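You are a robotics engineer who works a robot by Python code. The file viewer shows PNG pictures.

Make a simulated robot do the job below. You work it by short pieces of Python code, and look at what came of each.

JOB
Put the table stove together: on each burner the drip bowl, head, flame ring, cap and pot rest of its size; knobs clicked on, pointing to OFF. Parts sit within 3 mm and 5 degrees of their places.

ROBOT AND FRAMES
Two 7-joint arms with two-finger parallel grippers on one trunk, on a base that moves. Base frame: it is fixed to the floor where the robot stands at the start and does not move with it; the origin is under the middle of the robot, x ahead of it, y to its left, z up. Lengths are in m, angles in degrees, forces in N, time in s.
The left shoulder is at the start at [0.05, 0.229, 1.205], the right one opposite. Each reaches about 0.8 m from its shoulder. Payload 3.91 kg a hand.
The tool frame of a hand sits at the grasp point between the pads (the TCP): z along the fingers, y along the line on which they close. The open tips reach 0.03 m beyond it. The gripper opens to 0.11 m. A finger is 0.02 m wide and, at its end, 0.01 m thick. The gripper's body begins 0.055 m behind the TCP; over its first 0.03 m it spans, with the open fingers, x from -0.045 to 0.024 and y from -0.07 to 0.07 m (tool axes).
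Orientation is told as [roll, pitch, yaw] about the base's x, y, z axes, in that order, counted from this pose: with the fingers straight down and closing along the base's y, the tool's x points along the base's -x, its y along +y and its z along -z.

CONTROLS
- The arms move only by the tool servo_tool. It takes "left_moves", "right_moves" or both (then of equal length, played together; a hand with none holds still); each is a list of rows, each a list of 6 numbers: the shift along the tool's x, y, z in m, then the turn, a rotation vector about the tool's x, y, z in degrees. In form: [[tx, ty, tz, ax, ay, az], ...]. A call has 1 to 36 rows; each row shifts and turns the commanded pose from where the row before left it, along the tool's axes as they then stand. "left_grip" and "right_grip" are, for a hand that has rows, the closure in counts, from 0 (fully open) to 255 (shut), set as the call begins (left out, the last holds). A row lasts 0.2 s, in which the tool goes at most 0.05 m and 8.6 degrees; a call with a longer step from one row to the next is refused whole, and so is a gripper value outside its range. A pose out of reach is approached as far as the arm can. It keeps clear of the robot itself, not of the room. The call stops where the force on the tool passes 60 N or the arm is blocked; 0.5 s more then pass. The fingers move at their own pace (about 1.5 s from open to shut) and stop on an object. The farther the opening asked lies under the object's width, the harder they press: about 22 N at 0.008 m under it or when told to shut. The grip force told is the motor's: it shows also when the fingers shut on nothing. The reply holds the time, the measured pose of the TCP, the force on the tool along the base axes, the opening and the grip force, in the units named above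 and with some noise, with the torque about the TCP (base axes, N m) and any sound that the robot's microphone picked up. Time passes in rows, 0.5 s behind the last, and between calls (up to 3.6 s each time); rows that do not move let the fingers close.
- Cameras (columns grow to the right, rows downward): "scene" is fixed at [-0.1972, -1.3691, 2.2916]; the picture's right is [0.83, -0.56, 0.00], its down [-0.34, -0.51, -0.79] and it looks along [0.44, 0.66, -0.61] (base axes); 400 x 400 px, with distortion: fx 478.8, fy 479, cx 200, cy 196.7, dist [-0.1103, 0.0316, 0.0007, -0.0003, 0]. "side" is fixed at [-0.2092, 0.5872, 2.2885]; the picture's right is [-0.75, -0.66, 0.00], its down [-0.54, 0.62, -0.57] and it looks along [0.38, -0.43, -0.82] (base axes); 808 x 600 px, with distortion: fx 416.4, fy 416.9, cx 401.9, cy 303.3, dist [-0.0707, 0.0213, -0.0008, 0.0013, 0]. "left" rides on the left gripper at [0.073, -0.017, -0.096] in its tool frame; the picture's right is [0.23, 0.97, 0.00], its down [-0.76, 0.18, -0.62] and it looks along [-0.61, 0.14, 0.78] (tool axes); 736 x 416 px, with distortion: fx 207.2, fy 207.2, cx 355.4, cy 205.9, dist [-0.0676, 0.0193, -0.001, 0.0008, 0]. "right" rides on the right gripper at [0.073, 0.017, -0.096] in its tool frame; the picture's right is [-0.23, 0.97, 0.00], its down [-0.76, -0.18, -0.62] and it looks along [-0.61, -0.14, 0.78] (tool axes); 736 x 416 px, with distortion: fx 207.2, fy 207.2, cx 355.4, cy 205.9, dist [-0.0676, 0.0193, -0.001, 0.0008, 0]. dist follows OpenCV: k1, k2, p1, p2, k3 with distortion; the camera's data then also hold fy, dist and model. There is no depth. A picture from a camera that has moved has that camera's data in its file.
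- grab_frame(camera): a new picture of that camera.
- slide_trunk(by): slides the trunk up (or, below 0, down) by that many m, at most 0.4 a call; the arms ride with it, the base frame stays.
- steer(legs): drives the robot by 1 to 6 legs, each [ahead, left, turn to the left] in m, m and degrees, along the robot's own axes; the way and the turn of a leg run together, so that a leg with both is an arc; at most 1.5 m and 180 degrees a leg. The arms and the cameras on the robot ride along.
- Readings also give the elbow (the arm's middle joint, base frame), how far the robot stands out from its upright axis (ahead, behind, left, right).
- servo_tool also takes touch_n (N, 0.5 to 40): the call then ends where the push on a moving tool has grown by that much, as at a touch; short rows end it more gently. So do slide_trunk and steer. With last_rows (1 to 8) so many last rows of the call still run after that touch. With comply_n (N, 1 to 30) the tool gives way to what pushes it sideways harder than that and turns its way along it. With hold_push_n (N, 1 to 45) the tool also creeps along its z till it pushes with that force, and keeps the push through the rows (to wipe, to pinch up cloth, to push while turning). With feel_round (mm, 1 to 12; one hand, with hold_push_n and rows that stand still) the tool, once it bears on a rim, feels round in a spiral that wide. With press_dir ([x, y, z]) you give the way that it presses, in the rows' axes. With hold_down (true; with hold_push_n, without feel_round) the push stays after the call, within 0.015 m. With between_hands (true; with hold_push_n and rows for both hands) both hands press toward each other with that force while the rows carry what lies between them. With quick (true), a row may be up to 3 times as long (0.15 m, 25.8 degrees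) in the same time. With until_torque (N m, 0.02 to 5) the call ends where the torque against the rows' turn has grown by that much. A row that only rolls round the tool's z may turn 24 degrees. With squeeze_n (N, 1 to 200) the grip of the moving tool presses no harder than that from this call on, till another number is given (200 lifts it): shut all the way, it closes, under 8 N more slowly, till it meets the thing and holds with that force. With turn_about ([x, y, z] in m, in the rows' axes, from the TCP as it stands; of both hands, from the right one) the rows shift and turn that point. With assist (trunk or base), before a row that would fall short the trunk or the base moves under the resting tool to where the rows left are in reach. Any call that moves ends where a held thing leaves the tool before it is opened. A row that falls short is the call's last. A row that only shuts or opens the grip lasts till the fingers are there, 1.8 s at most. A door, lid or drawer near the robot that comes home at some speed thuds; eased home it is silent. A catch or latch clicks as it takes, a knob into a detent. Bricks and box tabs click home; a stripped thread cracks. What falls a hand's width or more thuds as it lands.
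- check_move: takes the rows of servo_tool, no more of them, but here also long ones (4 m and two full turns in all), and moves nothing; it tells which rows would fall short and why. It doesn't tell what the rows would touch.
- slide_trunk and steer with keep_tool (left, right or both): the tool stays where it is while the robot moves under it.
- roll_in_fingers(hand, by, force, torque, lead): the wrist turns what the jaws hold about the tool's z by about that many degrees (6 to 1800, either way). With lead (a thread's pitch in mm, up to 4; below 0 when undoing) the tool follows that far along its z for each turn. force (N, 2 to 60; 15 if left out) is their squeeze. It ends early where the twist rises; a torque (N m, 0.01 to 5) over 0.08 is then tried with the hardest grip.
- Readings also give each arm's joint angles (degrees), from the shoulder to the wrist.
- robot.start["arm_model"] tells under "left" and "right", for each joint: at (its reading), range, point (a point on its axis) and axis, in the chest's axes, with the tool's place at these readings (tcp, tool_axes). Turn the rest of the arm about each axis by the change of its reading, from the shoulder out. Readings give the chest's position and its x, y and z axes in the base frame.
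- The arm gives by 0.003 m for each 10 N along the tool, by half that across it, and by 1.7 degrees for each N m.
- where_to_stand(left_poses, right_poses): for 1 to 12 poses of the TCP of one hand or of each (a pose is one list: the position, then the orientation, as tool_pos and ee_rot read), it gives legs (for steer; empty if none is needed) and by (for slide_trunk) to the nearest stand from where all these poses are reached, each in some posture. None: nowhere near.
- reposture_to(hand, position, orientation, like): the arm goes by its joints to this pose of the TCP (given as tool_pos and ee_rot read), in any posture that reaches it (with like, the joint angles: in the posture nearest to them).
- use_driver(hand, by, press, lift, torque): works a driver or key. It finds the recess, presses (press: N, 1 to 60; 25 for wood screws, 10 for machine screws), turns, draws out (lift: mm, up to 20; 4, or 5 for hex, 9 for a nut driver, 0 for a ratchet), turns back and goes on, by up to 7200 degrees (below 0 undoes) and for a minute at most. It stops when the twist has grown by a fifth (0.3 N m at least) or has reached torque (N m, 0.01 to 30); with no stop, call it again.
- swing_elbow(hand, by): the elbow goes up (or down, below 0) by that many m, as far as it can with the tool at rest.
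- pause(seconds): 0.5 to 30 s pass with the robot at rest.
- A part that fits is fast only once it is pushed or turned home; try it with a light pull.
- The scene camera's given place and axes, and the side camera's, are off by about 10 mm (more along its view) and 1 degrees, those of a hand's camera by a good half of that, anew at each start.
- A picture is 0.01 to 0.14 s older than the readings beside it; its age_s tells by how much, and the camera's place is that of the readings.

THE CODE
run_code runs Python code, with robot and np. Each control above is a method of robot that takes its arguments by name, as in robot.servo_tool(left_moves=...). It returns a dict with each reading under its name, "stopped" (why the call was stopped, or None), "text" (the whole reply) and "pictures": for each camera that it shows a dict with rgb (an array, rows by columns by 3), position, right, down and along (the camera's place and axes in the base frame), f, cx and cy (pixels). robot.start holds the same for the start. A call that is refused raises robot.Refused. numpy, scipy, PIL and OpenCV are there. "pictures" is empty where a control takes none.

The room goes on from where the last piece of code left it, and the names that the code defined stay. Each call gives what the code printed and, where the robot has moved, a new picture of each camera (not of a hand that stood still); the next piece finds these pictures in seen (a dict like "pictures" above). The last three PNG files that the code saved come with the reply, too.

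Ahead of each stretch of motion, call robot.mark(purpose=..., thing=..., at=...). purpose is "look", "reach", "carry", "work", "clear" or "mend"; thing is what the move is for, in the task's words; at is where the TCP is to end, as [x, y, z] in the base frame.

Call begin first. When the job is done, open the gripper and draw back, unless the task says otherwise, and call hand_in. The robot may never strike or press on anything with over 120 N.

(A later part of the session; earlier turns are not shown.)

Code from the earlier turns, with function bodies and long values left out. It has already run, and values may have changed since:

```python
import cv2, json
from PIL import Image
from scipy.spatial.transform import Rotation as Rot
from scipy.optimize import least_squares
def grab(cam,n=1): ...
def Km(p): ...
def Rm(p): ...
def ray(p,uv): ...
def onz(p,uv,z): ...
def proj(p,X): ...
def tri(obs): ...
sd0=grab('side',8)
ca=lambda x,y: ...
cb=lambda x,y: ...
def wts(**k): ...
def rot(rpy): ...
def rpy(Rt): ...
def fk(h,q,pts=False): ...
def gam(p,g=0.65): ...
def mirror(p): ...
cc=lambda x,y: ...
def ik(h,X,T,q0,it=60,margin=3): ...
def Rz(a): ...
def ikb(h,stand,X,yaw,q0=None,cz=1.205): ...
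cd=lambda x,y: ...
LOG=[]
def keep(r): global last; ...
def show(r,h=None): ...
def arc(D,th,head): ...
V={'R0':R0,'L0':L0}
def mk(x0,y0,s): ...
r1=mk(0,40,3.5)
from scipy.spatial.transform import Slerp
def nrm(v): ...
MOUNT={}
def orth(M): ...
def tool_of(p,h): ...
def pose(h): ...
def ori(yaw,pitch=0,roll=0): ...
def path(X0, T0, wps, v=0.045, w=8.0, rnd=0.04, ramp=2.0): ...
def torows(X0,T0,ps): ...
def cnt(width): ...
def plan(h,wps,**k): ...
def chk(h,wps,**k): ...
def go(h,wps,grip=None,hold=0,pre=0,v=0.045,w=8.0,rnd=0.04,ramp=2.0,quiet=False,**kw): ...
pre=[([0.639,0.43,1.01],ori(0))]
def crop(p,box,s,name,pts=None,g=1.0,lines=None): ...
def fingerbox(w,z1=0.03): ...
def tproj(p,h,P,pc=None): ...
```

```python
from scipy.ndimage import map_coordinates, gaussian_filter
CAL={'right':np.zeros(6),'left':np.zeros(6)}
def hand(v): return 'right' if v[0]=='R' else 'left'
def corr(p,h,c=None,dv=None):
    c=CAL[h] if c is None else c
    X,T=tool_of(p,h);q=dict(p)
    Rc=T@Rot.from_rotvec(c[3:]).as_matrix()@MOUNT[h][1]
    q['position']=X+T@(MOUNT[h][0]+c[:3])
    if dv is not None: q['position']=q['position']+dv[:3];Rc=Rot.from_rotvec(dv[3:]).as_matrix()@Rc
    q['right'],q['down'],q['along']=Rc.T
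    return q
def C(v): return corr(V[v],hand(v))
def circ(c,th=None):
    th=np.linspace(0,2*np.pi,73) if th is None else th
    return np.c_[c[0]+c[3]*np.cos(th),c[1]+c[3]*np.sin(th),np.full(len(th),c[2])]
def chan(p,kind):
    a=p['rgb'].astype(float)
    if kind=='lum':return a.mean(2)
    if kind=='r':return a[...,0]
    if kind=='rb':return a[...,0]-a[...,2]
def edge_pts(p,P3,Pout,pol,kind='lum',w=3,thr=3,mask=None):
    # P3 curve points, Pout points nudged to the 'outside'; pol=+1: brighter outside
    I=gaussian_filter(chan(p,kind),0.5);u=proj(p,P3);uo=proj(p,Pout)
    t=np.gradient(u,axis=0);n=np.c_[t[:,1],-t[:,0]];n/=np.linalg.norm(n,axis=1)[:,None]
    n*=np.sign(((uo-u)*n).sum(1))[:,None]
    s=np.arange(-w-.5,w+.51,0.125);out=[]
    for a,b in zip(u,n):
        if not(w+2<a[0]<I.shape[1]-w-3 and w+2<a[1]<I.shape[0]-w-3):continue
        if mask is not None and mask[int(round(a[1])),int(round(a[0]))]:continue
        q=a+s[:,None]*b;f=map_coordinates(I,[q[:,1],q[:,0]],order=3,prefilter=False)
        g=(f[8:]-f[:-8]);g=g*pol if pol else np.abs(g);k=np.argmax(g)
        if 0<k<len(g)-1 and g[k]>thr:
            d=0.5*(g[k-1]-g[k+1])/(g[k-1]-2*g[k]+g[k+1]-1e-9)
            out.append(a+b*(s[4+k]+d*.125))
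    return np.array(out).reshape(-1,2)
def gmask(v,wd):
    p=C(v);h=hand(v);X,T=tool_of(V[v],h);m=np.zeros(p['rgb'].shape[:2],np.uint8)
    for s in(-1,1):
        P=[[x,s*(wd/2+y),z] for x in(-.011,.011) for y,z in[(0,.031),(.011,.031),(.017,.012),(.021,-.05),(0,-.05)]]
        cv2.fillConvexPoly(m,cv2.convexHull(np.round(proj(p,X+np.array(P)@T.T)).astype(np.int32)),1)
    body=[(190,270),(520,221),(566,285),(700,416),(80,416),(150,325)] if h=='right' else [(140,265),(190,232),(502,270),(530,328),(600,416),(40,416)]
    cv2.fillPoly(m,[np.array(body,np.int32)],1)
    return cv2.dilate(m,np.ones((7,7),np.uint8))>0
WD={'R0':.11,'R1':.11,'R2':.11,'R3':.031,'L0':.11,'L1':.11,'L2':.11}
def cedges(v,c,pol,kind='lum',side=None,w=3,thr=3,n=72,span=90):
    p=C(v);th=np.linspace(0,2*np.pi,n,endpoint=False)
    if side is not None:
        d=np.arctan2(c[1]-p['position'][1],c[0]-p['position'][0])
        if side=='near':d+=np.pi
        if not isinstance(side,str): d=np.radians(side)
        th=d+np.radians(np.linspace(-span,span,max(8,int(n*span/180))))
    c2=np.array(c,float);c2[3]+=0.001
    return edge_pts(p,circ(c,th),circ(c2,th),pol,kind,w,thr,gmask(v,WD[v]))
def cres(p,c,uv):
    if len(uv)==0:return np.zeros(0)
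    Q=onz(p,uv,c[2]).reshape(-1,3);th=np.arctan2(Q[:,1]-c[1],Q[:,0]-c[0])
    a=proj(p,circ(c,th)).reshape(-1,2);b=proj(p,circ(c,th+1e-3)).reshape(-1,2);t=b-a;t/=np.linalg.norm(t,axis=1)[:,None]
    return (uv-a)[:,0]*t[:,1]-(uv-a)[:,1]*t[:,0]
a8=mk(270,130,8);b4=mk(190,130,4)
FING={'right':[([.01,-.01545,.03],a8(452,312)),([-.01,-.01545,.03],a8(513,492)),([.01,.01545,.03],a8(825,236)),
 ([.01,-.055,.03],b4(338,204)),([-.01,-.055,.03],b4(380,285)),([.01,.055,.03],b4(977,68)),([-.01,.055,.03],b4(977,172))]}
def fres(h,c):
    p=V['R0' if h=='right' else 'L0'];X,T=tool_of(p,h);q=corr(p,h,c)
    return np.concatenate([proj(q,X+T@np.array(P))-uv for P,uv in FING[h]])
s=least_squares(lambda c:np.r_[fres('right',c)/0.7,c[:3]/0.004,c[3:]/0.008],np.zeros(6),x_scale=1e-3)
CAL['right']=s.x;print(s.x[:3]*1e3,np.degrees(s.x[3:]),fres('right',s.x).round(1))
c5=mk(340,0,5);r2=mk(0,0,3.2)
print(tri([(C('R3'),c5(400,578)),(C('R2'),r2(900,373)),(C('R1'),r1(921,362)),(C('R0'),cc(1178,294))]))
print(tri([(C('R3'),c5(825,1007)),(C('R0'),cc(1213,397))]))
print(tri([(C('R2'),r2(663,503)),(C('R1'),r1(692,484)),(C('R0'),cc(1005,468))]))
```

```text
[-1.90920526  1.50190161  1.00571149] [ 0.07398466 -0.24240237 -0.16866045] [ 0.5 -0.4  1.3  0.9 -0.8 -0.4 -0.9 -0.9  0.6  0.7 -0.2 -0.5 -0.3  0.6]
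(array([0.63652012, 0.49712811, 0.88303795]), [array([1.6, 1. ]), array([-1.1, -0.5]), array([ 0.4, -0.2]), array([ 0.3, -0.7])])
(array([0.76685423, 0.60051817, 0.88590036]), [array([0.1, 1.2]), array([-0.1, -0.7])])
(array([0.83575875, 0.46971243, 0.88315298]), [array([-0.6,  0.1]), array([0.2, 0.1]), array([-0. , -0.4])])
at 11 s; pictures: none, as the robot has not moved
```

```python
# generic bundle: circles grouped by object (shared centre), points, camera mount, small per-view slack
class BA:
    def __init__(s): s.par={};s.co=[];s.po=[];s.prior={}
    def addc(s,obj,name,c):
        s.par.setdefault(obj+'.x',c[0]);s.par.setdefault(obj+'.y',c[1]);s.par[obj+'.'+name+'.z']=c[2];s.par[obj+'.'+name+'.r']=c[3]
    def c(s,obj,name,P=None):
        P=P or s.par;return np.array([P[obj+'.x'],P[obj+'.y'],P[obj+'.'+name+'.z'],P[obj+'.'+name+'.r']])
    def obs(s,v,obj,name,*a,**k):
        uv=cedges(v,s.c(obj,name),*a,**k);s.co=[o for o in s.co if o[:3]!=(v,obj,name)]
        if len(uv)>2:s.co.append((v,obj,name,uv))
        return uv
    def pt(s,name,o):
        s.po=[a for a in s.po if not(a[1]==name and a[0] in o)]+[(v,name,np.array(uv)) for v,uv in o.items()]
        X=tri([(C(v),uv) for v,n,uv in s.po if n==name])[0]
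        for a,x in zip('xyz',X):s.par[name+'.'+a]=x
    def p(s,name,P=None): P=P or s.par;return np.array([P[name+'.'+a] for a in 'xyz'])
    def solve(s,h='right',cal=True,objs=None,verbose=True,slack=True):
        co=[o for o in s.co if objs is None or o[1] in objs];po=[o for o in s.po if objs is None or o[1] in objs]
        used={o[1] for o in co}|{o[1] for o in po}
        ks=[k for k in s.par if k.split('.')[0] in used];vs=sorted({o[0] for o in co+po});hs=sorted({hand(v) for v in vs}) if cal else []
        nv=len(vs) if slack else 0
        x0=np.r_[[s.par[k] for k in ks],np.array([CAL[a] for a in hs]).ravel(),np.zeros(6*nv)];p0=np.array([s.par[k] for k in ks])
        def f(x,rep=False):
            P=dict(zip(ks,x));cc_=dict(CAL);cc_.update({a:x[len(ks)+6*i:len(ks)+6*i+6] for i,a in enumerate(hs)})
            D=x[len(ks)+6*len(hs):].reshape(-1,6)
            cams={v:corr(V[v],hand(v),cc_[hand(v)],D[i] if slack else None) for i,v in enumerate(vs)};R=[]
            for v,o,n,uv in co:
                e=cres(cams[v],s.c(o,n,P),uv);R.append(e/0.4*min(1,(20/len(uv))**.5))
                if rep:print('  ',v,o,n,len(e),'mean %.2f rms %.2f'%(e.mean(),e.std()))
            for v,n,uv in po:
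                e=proj(cams[v],s.p(n,P))-uv;R.append(e/0.5)
                if rep and np.abs(e).max()>0.7:print('  ',v,n,e.round(1))
            for a in hs:R+=[fres(a,cc_[a])/0.7,cc_[a][:3]/0.004,cc_[a][3:]/0.008]
            R+=[(D[:,:3]/0.0002).ravel(),(D[:,3:]/0.0005).ravel(),(x[:len(ks)]-p0)/0.02]
            for k,(m,sg) in s.prior.items():
                if k in P:R.append([(P[k]-m)/sg])
            return np.concatenate(R)
        r=least_squares(f,x0,x_scale=1e-3,loss='soft_l1',diff_step=None,max_nfev=25)
        sd=np.sqrt(np.diag(np.linalg.inv(r.jac.T@r.jac)))
        s.par.update(dict(zip(ks,r.x)));s.sd=dict(zip(ks,sd))
        for i,a in enumerate(hs):
            j=len(ks)+6*i;CAL[a]=r.x[j:j+6].copy();print(a,'cal mm',(CAL[a][:3]*1e3).round(2),'deg',np.degrees(CAL[a][3:]).round(2),'sd',(sd[j:j+3]*1e3).round(2),np.degrees(sd[j+3:j+6]).round(2))
        if verbose:f(r.x,True)
        for o in sorted(used):print(o,' '.join('%s=%.4f(%.1f)'%(k.split('.',1)[1],s.par[k],s.sd[k]*1e3) for k in ks if k.split('.')[0]==o))
ba=BA()
for o,xy,r_ in [('bowlL',(.6365,.4971),.068),('bowlM',(.8358,.4697),.060),('bowlS',(.7668,.6005),.053)]:
    ba.addc(o,'hole',[*xy,.884,.0155]);ba.addc(o,'rim',[*xy,.897,r_])
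def over(v,box,s_,name,objs=None,g=.75):
    ls=[proj(C(v),circ(ba.c(*k.split('.')[:2]))) for k in ba.par if k.endswith('.r') and (objs is None or k.split('.')[0] in objs)]
    return crop(V[v],box,s_,name,g=g,lines=ls,pts=[o[3] for o in ba.co if o[0]==v and (objs is None or o[1] in objs)])
over('R3',(340,0,620,240),4,'a.png');over('R2',(140,60,380,230),5,'b.png');over('R0',(560,90,736,250),5,'c.png')
```

```text
at 11 s; pictures: a.png, b.png, c.png
```

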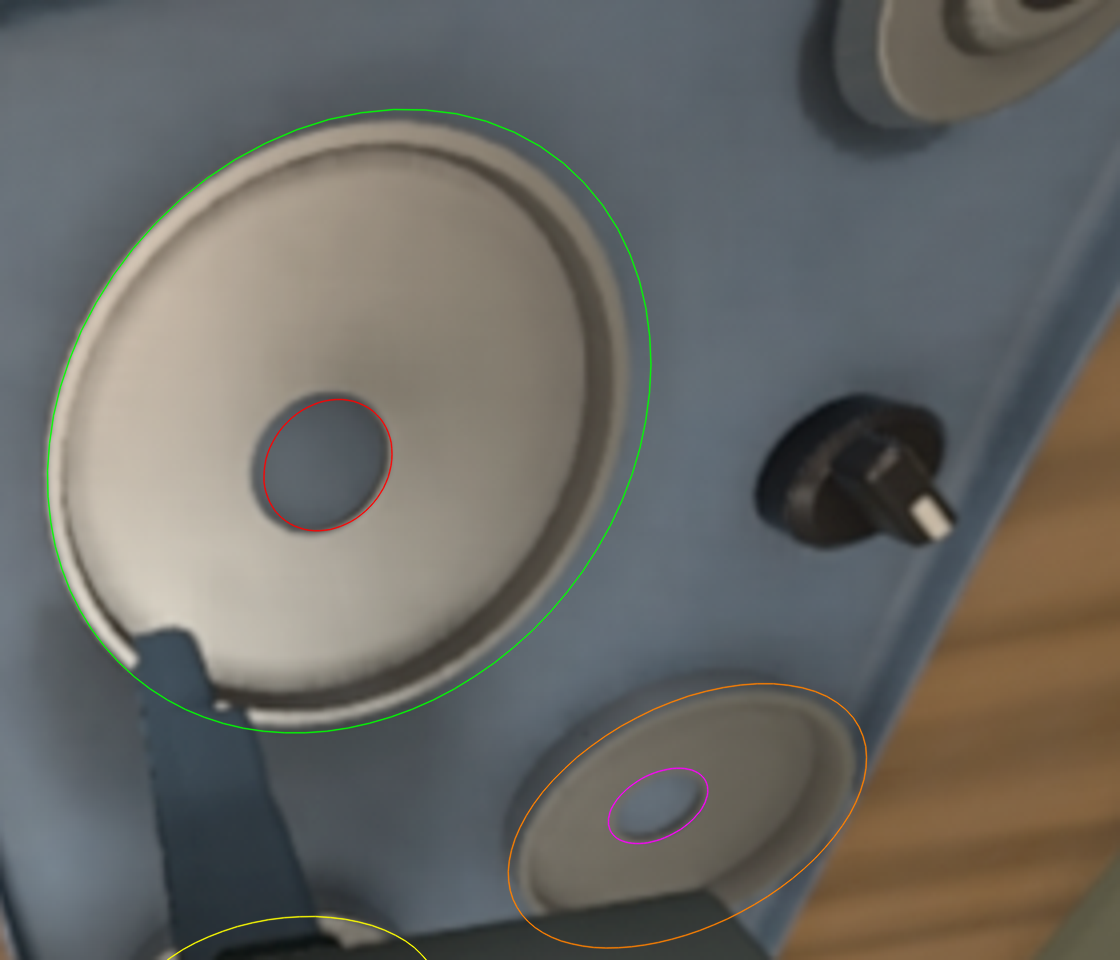

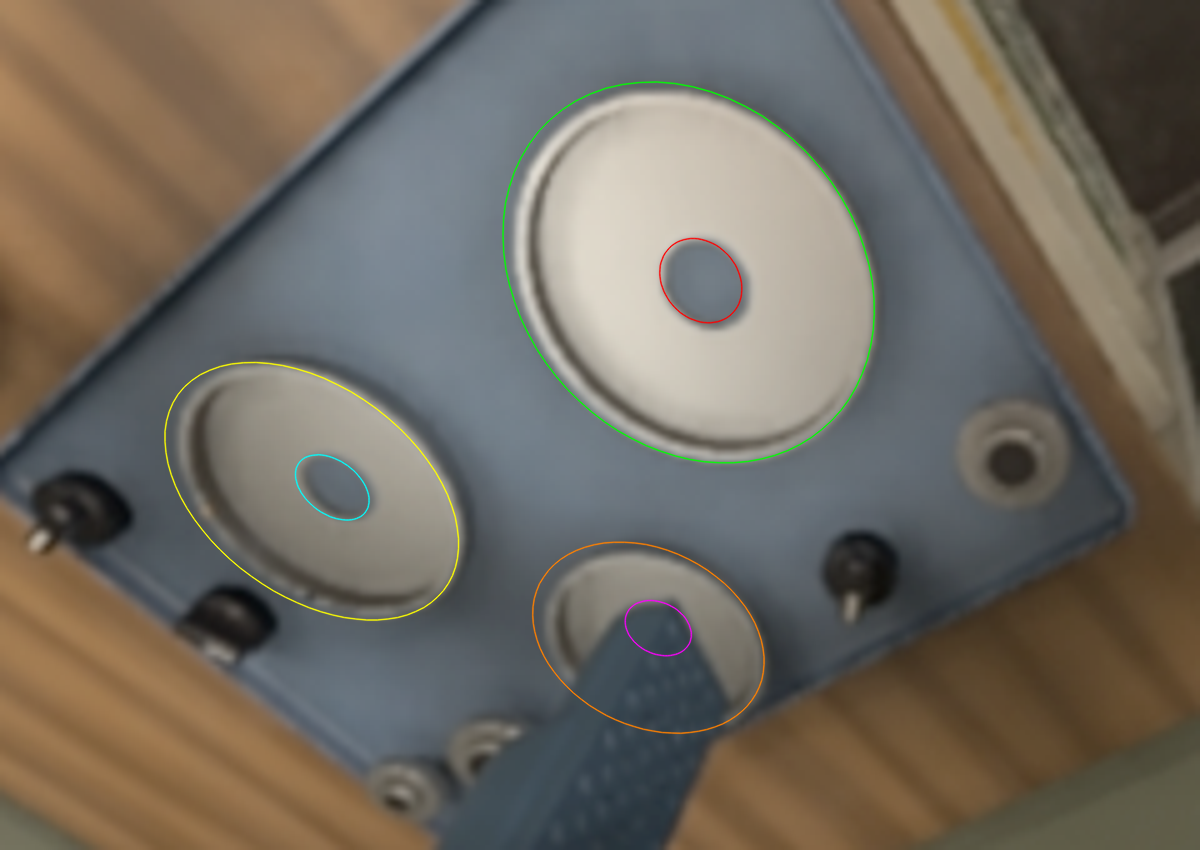

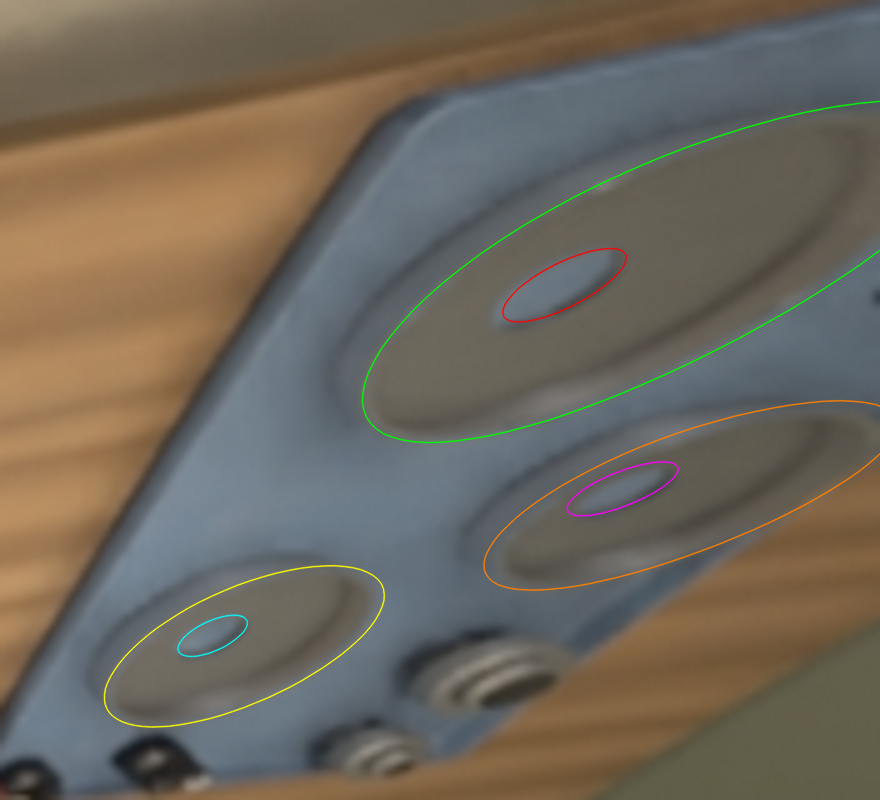

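```python
ba.par['bowlL.rim.r']=.066;ba.par['bowlM.rim.r']=.058;ba.par['bowlS.rim.r']=.050;ba.par['bowlS.hole.r']=.0135;ba.par['bowlM.hole.r']=.0145
for it,w in enumerate([4,2]):
    for v in ['R1','R2','R3']:
        ba.obs(v,'bowlL','hole',1,'r',w=w,n=24);ba.obs(v,'bowlL','rim',-1,'r',w=w)
    for v in ['R1','R2']:
        ba.obs(v,'bowlM','hole',1,'r',w=min(w,3),n=24);ba.obs(v,'bowlM','rim',-1,'r',w=min(w,3))
    ba.obs('R3','bowlS','hole',1,'rb',w=2,n=24);ba.obs('R3','bowlS','rim',-1,'rb',w=min(w,3));ba.obs('R2','bowlS','rim',-1,'r',w=min(w,3))
    for o in ['bowlL','bowlM','bowlS']: ba.obs('R0',o,'hole',1,'rb',w=2,n=24)
    ba.solve(verbose=it==1)
over('R3',(340,0,620,240),4,'a.png');over('R2',(140,60,380,230),5,'b.png')
```

```text
right cal mm [-2.45  0.99 -0.16] deg [-0.09  0.24 -0.15] sd [0.44 0.32 0.64] [0.06 0.09 0.06]
bowlL x=0.6347(0.6) y=0.4955(0.4) hole.z=0.8839(1.1) hole.r=0.0167(0.1) rim.z=0.8962(1.1) rim.r=0.0662(0.2)
bowlM x=0.8321(1.0) y=0.4675(0.5) hole.z=0.8832(1.1) hole.r=0.0152(0.2) rim.z=0.8957(1.1) rim.r=0.0589(0.2)
bowlS x=0.7641(1.1) y=0.5999(0.7) hole.z=0.8851(1.3) hole.r=0.0130(0.1) rim.z=0.8977(1.2) rim.r=0.0498(0.2)
right cal mm [-2.55  1.01 -0.15] deg [-0.09  0.27 -0.14] sd [0.44 0.32 0.64] [0.06 0.09 0.06]
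   R1 bowlL hole 24 mean 0.06 rms 0.13
   R1 bowlL rim 72 mean -0.13 rms 0.12
   R2 bowlL hole 24 mean 0.06 rms 0.10
   R2 bowlL rim 72 mean -0.11 rms 0.13
   R3 bowlL hole 24 mean -0.16 rms 0.14
   R3 bowlL rim 61 mean 0.08 rms 0.11
   R1 bowlM hole 24 mean -0.11 rms 0.09
   R1 bowlM rim 52 mean -0.04 rms 0.27
   R2 bowlM hole 24 mean -0.05 rms 0.08
   R2 bowlM rim 69 mean -0.03 rms 0.17
   R3 bowlS hole 24 mean 0.03 rms 0.21
   R3 bowlS rim 50 mean 0.14 rms 0.29
   R2 bowlS rim 40 mean -0.21 rms 0.17
   R0 bowlL hole 24 mean 0.25 rms 0.21
   R0 bowlM hole 24 mean 0.23 rms 0.15
   R0 bowlS hole 24 mean 0.06 rms 0.29
bowlL x=0.6348(0.6) y=0.4955(0.4) hole.z=0.8836(1.1) hole.r=0.0167(0.1) rim.z=0.8960(1.1) rim.r=0.0663(0.2)
bowlM x=0.8322(1.0) y=0.4673(0.5) hole.z=0.8830(1.1) hole.r=0.0152(0.2) rim.z=0.8954(1.1) rim.r=0.0588(0.2)
bowlS x=0.7644(1.0) y=0.6000(0.7) hole.z=0.8848(1.3) hole.r=0.0130(0.1) rim.z=0.8975(1.2) rim.r=0.0499(0.2)
at 11 s; pictures: a.png, b.png
```

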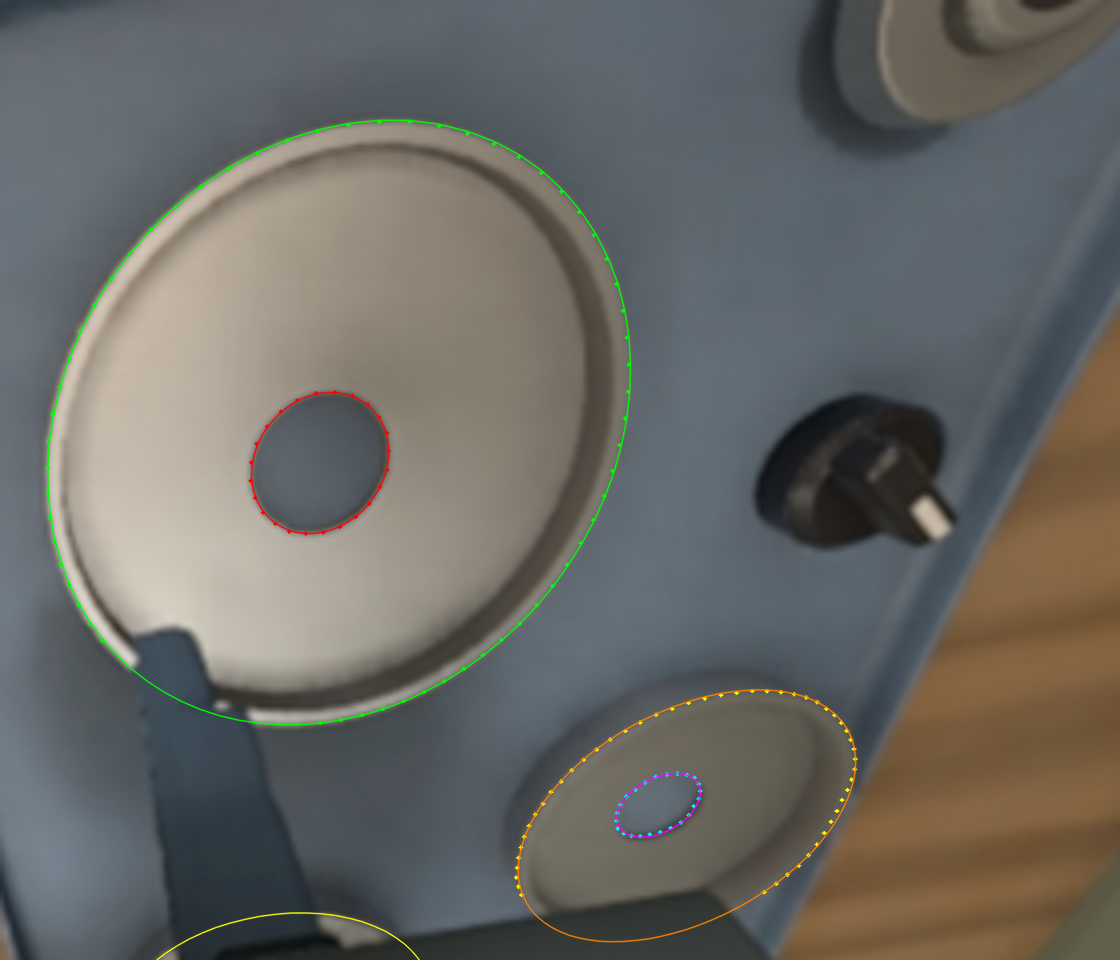

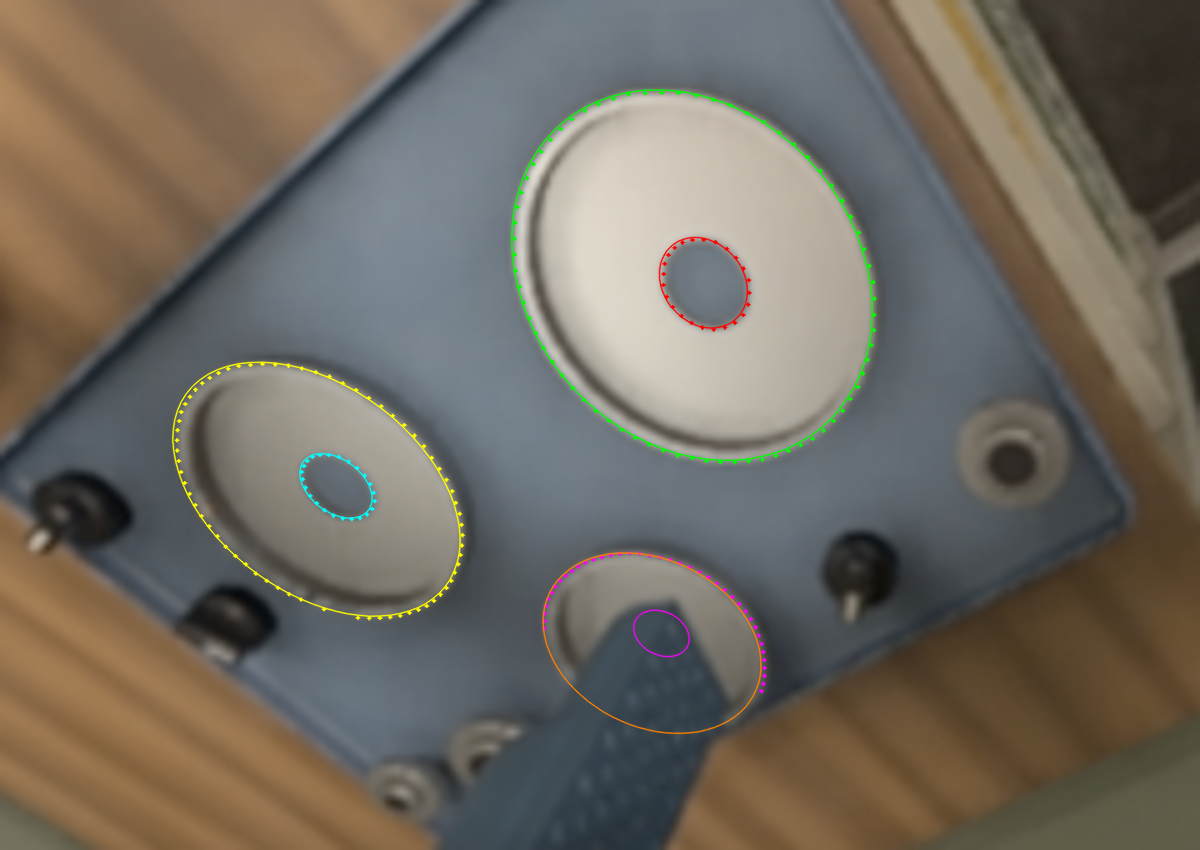

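```python
robot.mark(purpose='reach',thing='large drip bowl',at=[0.6348,0.4312,0.9155])
go('right',[([0.6348,0.4312,0.95],ori(0)),([0.6348,0.4312,0.922],None)],v=0.03)
V['R4']=grab('right',6);WD['R4']=.031
r=go('right',[([0.6348,0.4312,0.910],ori(0))],v=0.002,ramp=0,touch_n=2.5)
over('R4',(300,0,640,260),4,'a.png')
```

```text
t 11.9 stopped=None base=[0.2319, 0.2155, 70.6] chest=[0.2369, 0.2156, 1.2054]
 right pos=[0.6371, 0.4313, 0.922] rot=[0.0, -0.3, 0.0] F=[1.6, 0.1, -0.3] T=[0.02, 0.02, -0.02] w=0.0308 gf=0.3 q=[84.0, 76.1, -103.5, 126.9, -103.3, 75.7, -56.6]
   ["right joints allow a turn about the tool's z of: [230.0, -110.0]", 'stops so far: 1']
   cam-pose [0.6373 0.4304 0.9219] [-0.03 -0.22 -0.01] 5 rows
t 13.2 stopped=stopped in row 3 (right hand): the force on the tool changed by as much as was asked; the commanded pose now lies on the row's line, as far along as the tool got base=[0.2318, 0.2155, 70.6] chest=[0.2368, 0.2156, 1.2054]
 right pos=[0.6351, 0.4321, 0.922] rot=[0.0, -0.2, 0.1] F=[0.1, 0.3, 0.3] T=[0.0, 0.02, -0.01] w=0.0306 gf=0.1 q=[83.9, 76.0, -103.5, 127.1, -103.5, 75.6, -56.4]
   ["right joints allow a turn about the tool's z of: [230.0, -110.0]", 'stops so far: 1', "stopped in row 3 (right hand): the force on the tool changed by as much as was asked; the commanded pose now lies on the row's line, as far along as the tool got"]
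   cam-pose [0.6361 0.4325 0.9218] [ 0.09 -0.22  0.13] 7 rows
at 13 s; pictures: scene, right, side, a.png
```

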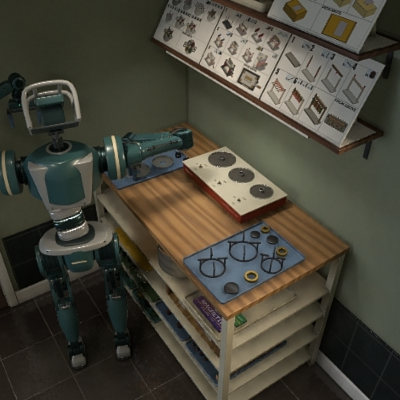

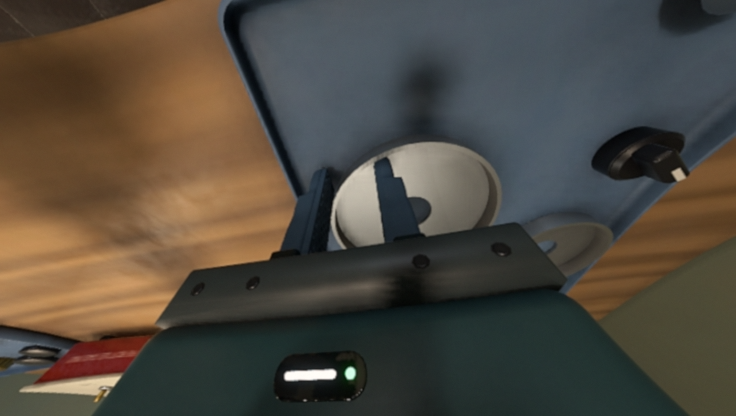

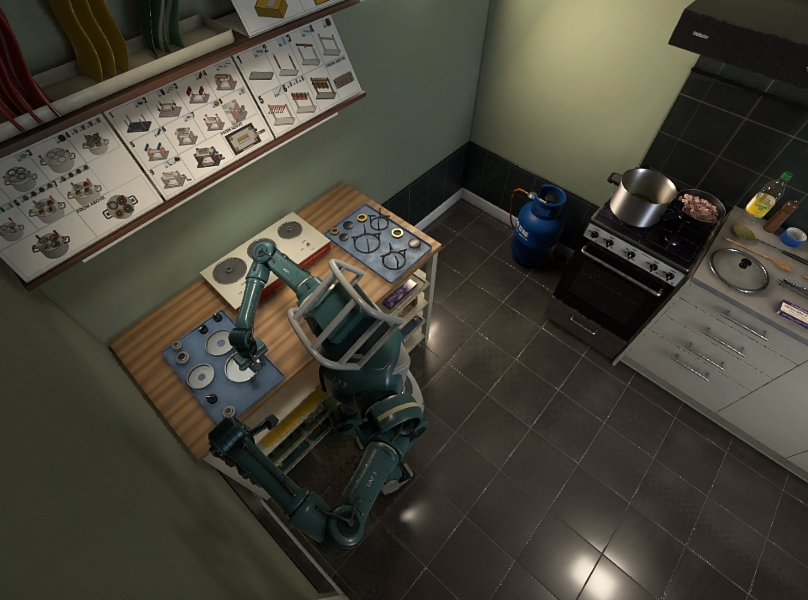

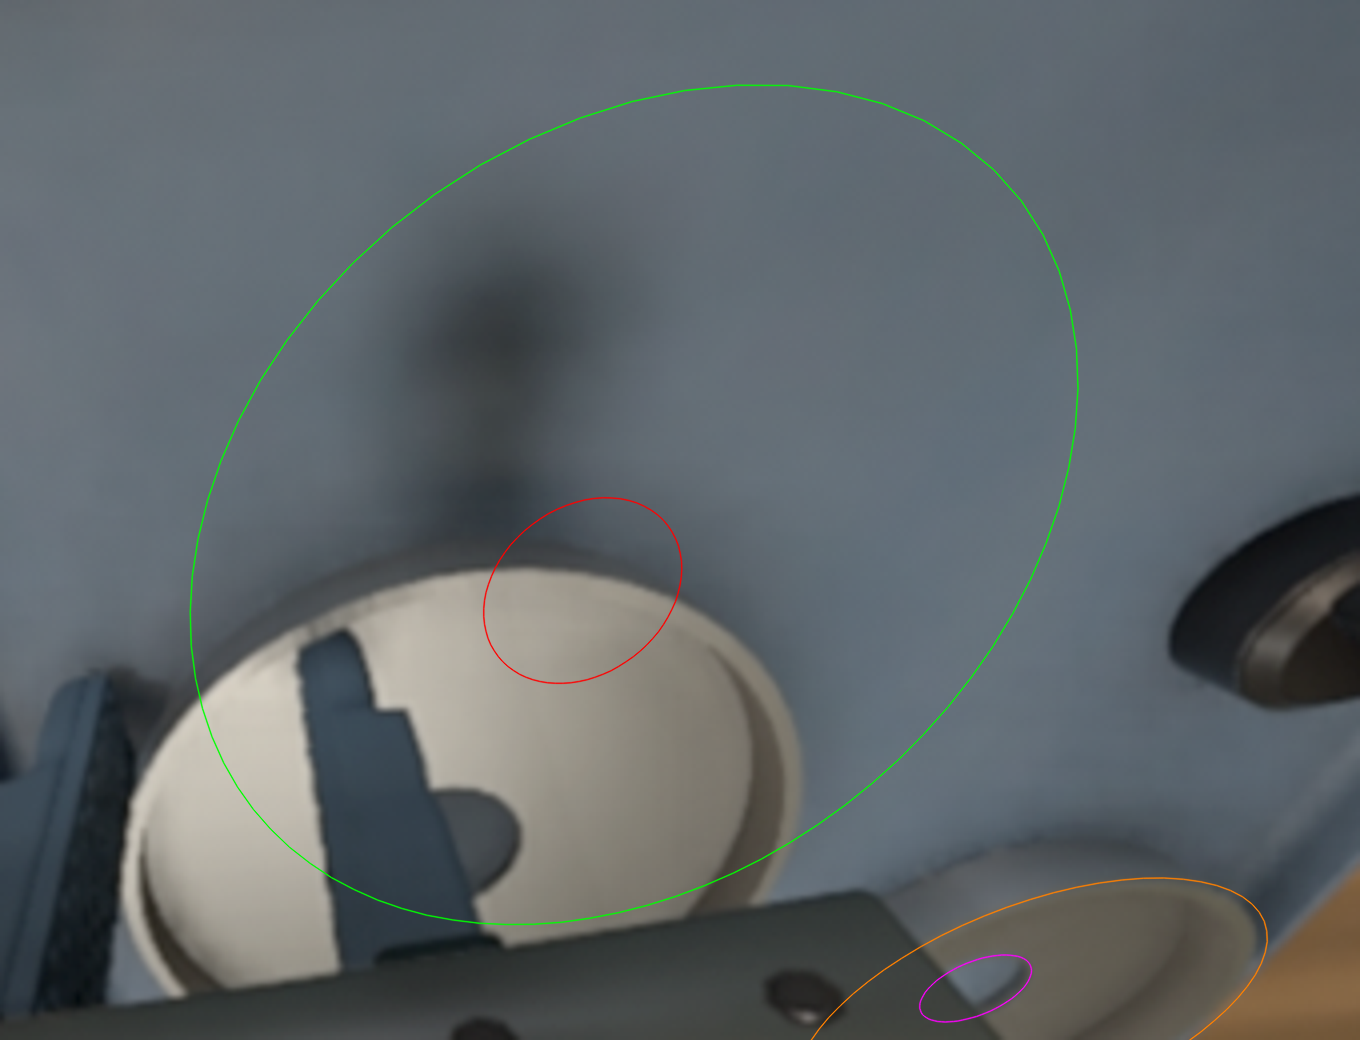

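```python
V['R5']=grab('right',8);WD['R5']=.031
sd2=grab('side',4);sc2=grab('scene',4)
print(LOG[-2]['text']);print(LOG[-1]['text'])
crop(V['R5'],(270,120,530,270),5.5,'a.png',g=.7)
a=crop(sd2,(200,330,300,420),7,None,g=.7);b=crop(sd0,(200,330,300,420),7,None,g=.7)
Image.fromarray(np.hstack([a,b])).save('b.png')
crop(V['L2'],(40,0,200,110),8,'c.png',g=.7)
```

```text
time_s: 11.9
left_tool_pos: [0.2259, 0.6334, 1.2548]
left_ee_rot: [0.1, 0.0, 70.7]
left_force: [0.6, 0.3, 0.0]
left_wrist_torque: [0.01, -0.01, -0.03]
left_width: 0.11
left_gripper_force: 0.0
left_joint angles: [122.0, 37.7, -86.0, 99.9, 120.2, -107.7, 67.8]
left_elbow: [-0.0567, 0.6013, 1.3432]
right_tool_pos: [0.6371, 0.4313, 0.922]
right_ee_rot: [0.0, -0.3, 0.0]
right_force: [1.6, 0.1, -0.3]
right_wrist_torque: [0.02, 0.02, -0.02]
right_width: 0.0308
right_gripper_force: 0.3
right_joint angles: [84.0, 76.1, -103.5, 126.9, -103.3, 75.7, -56.6]
right_elbow: [0.7768, 0.1808, 1.1919]
right joints allow a turn about the tool's z of: [230.0, -110.0]
trunk travel left (down, up): [-0.425, 0.078]
robot x, y, heading: [0.2319, 0.2155, 70.6]
stands out: [0.435, 0.295, 0.464, 0.59]
chest position: [0.2369, 0.2156, 1.2054]
chest axes: [[0.3286, 0.9445, 0.0], [-0.9445, 0.3286, 0.0001], [0.0001, 0.0, 1.0]]
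stops so far: 1
time_s: 13.2
left_tool_pos: [0.2258, 0.6334, 1.2548]
left_ee_rot: [0.1, 0.0, 70.7]
left_force: [0.5, -0.5, -0.3]
left_wrist_torque: [0.0, 0.01, 0.01]
left_width: 0.11
left_gripper_force: 0.0
left_joint angles: [122.0, 37.7, -86.0, 99.9, 120.2, -107.7, 67.8]
left_elbow: [-0.0567, 0.6013, 1.3432]
right_tool_pos: [0.6351, 0.4321, 0.922]
right_ee_rot: [0.0, -0.2, 0.1]
right_force: [0.1, 0.3, 0.3]
right_wrist_torque: [0.0, 0.02, -0.01]
right_width: 0.0306
right_gripper_force: 0.1
right_joint angles: [83.9, 76.0, -103.5, 127.1, -103.5, 75.6, -56.4]
right_elbow: [0.7768, 0.1808, 1.1919]
right joints allow a turn about the tool's z of: [230.0, -110.0]
trunk travel left (down, up): [-0.426, 0.077]
robot x, y, heading: [0.2318, 0.2155, 70.6]
stands out: [0.435, 0.295, 0.465, 0.589]
chest position: [0.2368, 0.2156, 1.2054]
chest axes: [[0.3286, 0.9445, 0.0], [-0.9445, 0.3286, 0.0], [0.0, 0.0, 1.0]]
stops so far: 1
stopped in row 3 (right hand): the force on the tool changed by as much as was asked; the commanded pose now lies on the row's line, as far along as the tool got
at 13 s; pictures: a.png, b.png, c.png
```

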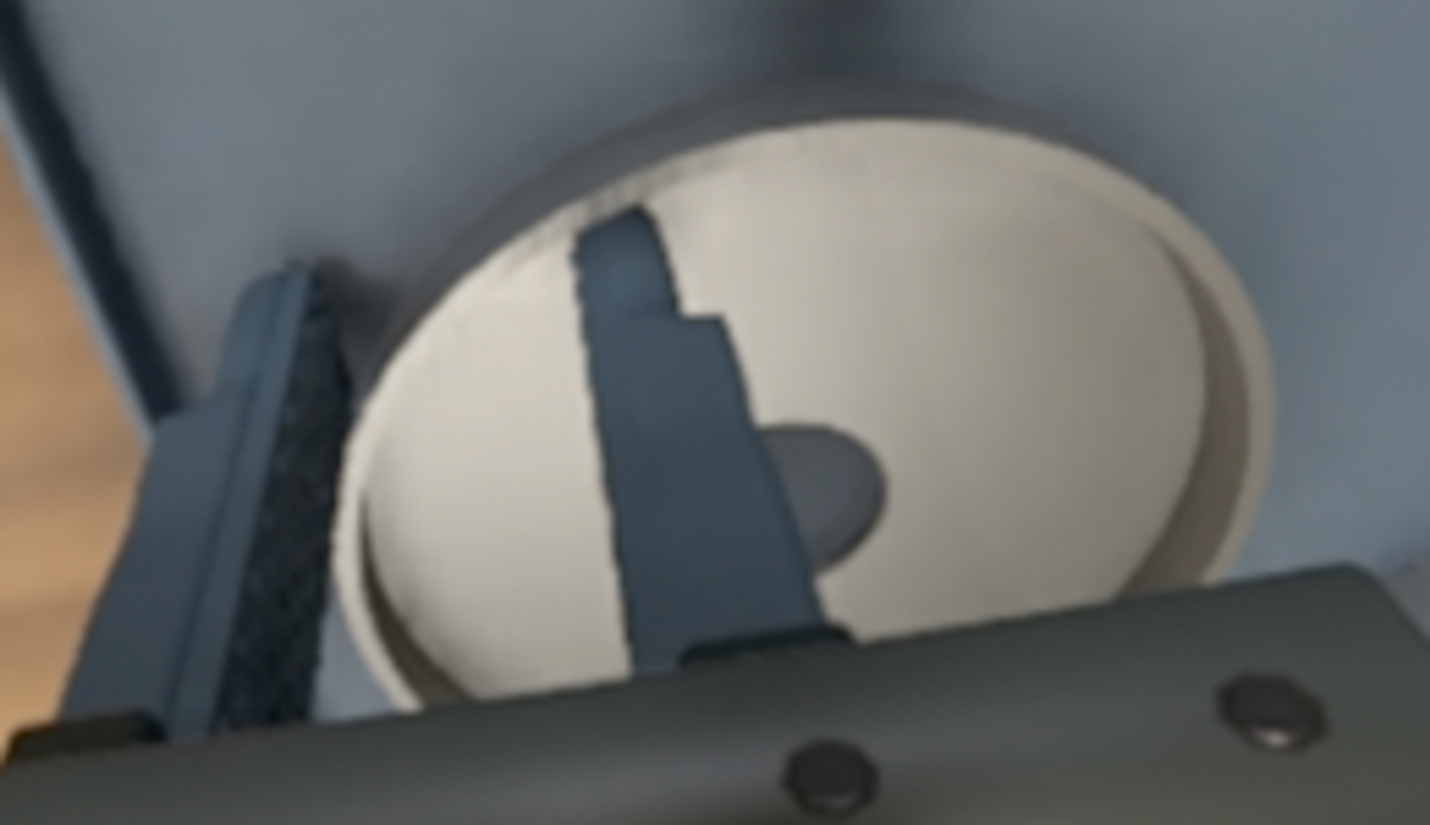

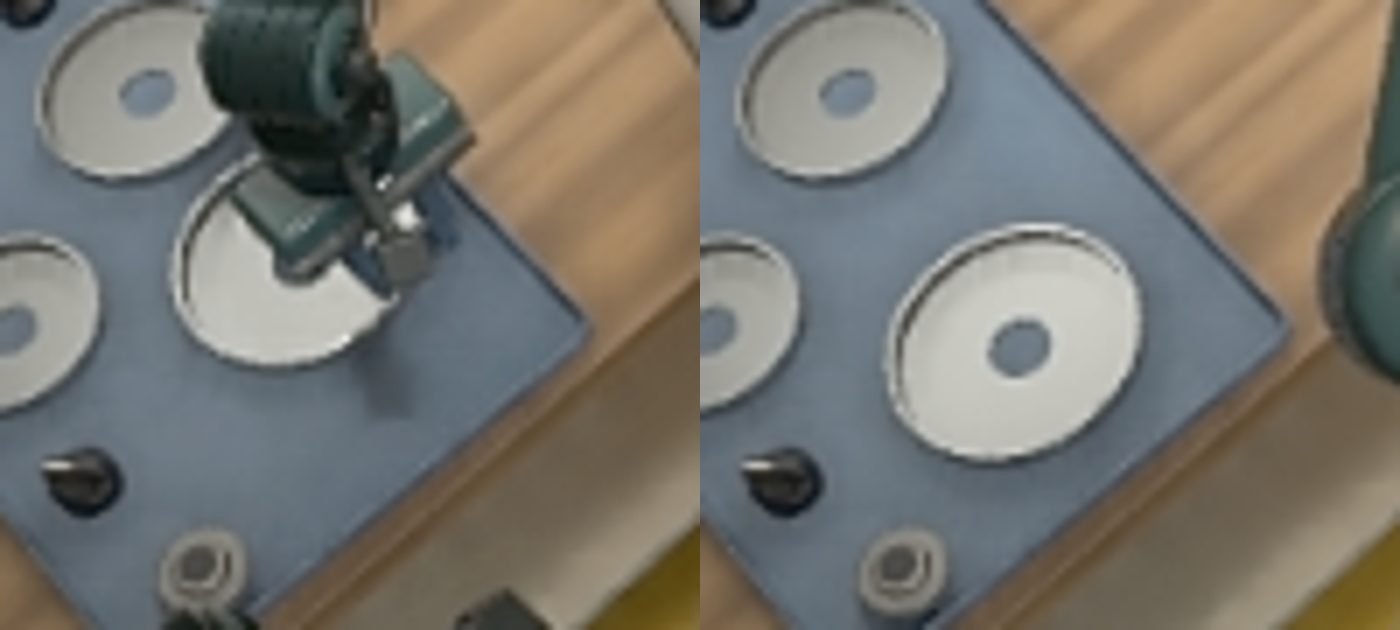

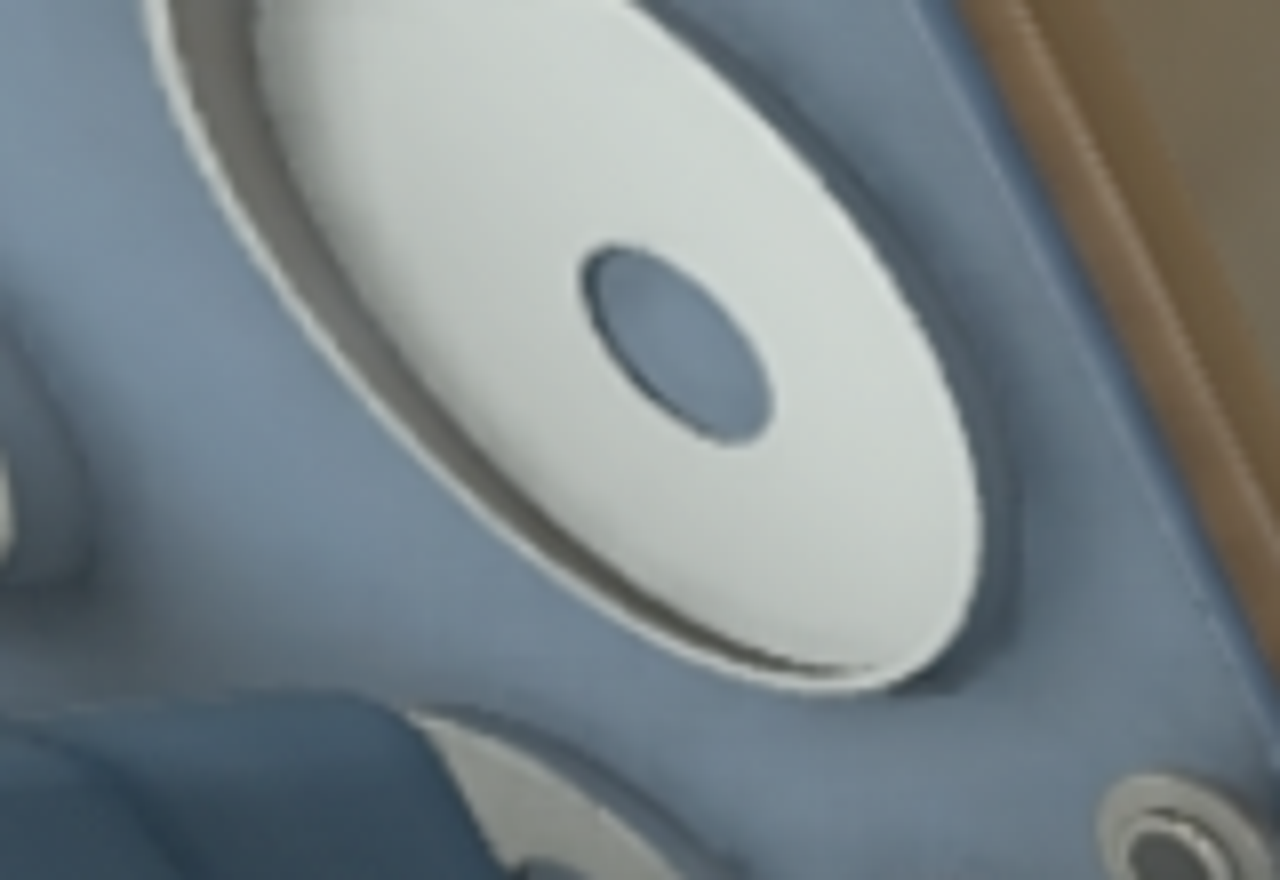

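```python
a55=mk(270,120,5.5)
rim_uv=np.array([a55(*q) for q in [(345,440),(335,560),(385,690),(440,300),(520,232),(760,128),(890,118),(1040,143),(1180,222),(1255,320),(1273,420),(1255,520),(1225,575)]])
hole_uv=np.array([a55(*q) for q in [(760,428),(800,423),(850,436),(886,490),(870,540),(822,574)]])
p=C('R5')
def circ3(c,n,r_,th):
    n=nrm(n);e1=nrm(np.cross([0,1,0],n));e2=np.cross(n,e1);return np.array(c)+r_*(np.cos(th)[:,None]*e1+np.sin(th)[:,None]*e2)
def dres(p,P,uv):
    u=proj(p,P);a=u[:-1];d=u[1:]-a;out=[]
    for q in uv:
        t=np.clip(((q-a)*d).sum(1)/(d*d).sum(1),0,1);e=q-(a+d*t[:,None]);k=np.argmin((e*e).sum(1))
        out.append((e[k,0]*d[k,1]-e[k,1]*d[k,0])/np.linalg.norm(d[k]))
    return np.array(out)
TH=np.linspace(0,2*np.pi,241)
def f(x):
    n=nrm([x[3],x[4],1]);return np.r_[dres(p,circ3(x[:3],n,.0663,TH),rim_uv),dres(p,circ3(x[:3]-n*.0124,n,.0167,TH),hole_uv)]
s=least_squares(f,[.68,.48,.896,0,0],x_scale=1e-3);print(s.x.round(4),s.fun.round(1))
# inner wall foot in the earlier view
ba.addc('bowlL','foot',[0,0,.885,.0625]);ba.addc('bowlL','inn',[0,0,.896,.0628])
for v in ['R1','R2','R3']:
    ba.obs(v,'bowlL','foot',-1,'lum',side='far',span=60,w=2);ba.obs(v,'bowlL','inn',1,'lum',side='far',span=60,w=2)
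for v in ['R4','R5']:
    ba.obs(v,'bowlS','hole',1,'rb',w=3,n=24);ba.obs(v,'bowlS','rim',-1,'rb',w=3,side='far',span=110)
ba.solve(verbose=True)
over('R3',(340,0,620,240),4,'a.png');over('R5',(480,100,736,300),5,'b.png')
```

```text
[ 0.6855  0.4706  0.896  -0.0168 -0.0118] [-0.8  0.2  0.1  0.2  0.2 -0.4 -0.1  0.2  0.4 -0.3  0.  -0.1  0.5  0.4
  0.1 -0.2 -0.4 -0.5  0.2]
right cal mm [-1.96  1.15 -0.38] deg [-0.05  0.13 -0.17] sd [0.42 0.34 0.66] [0.05 0.08 0.05]
   R1 bowlL hole 24 mean 0.05 rms 0.14
   R1 bowlL rim 72 mean -0.21 rms 0.21
   R2 bowlL hole 24 mean 0.05 rms 0.11
   R2 bowlL rim 72 mean -0.17 rms 0.19
   R3 bowlL hole 24 mean -0.14 rms 0.13
   R3 bowlL rim 61 mean 0.13 rms 0.23
   R1 bowlM hole 24 mean -0.11 rms 0.09
   R1 bowlM rim 52 mean -0.04 rms 0.29
   R2 bowlM hole 24 mean -0.05 rms 0.07
   R2 bowlM rim 69 mean -0.03 rms 0.18
   R3 bowlS hole 24 mean 0.21 rms 0.28
   R3 bowlS rim 50 mean -0.05 rms 0.32
   R2 bowlS rim 40 mean -0.19 rms 0.23
   R0 bowlL hole 24 mean 0.24 rms 0.22
   R0 bowlM hole 24 mean 0.23 rms 0.15
   R0 bowlS hole 24 mean 0.15 rms 0.28
   R1 bowlL foot 24 mean -0.04 rms 0.09
   R1 bowlL inn 24 mean 0.32 rms 0.11
   R2 bowlL foot 24 mean 0.03 rms 0.10
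   R2 bowlL inn 24 mean 0.16 rms 0.11
   R3 bowlL foot 21 mean 0.03 rms 0.21
   R3 bowlL inn 21 mean -0.27 rms 0.25
   R4 bowlS hole 11 mean -0.15 rms 0.13
   R4 bowlS rim 15 mean 0.19 rms 0.37
   R5 bowlS hole 10 mean -0.31 rms 0.28
   R5 bowlS rim 17 mean 0.09 rms 0.43
bowlL x=0.6347(0.5) y=0.4956(0.4) hole.z=0.8846(1.0) hole.r=0.0166(0.1) rim.z=0.8969(1.0) rim.r=0.0661(0.2) foot.z=0.8849(1.5) foot.r=0.0620(0.7) inn.z=0.8969(1.4) inn.r=0.0620(0.7)
bowlM x=0.8321(0.9) y=0.4676(0.5) hole.z=0.8844(1.1) hole.r=0.0152(0.2) rim.z=0.8967(1.1) rim.r=0.0588(0.2)
bowlS x=0.7640(1.0) y=0.5998(0.7) hole.z=0.8860(1.2) hole.r=0.0132(0.1) rim.z=0.8981(1.1) rim.r=0.0495(0.2)
at 13 s; pictures: a.png, b.png
```

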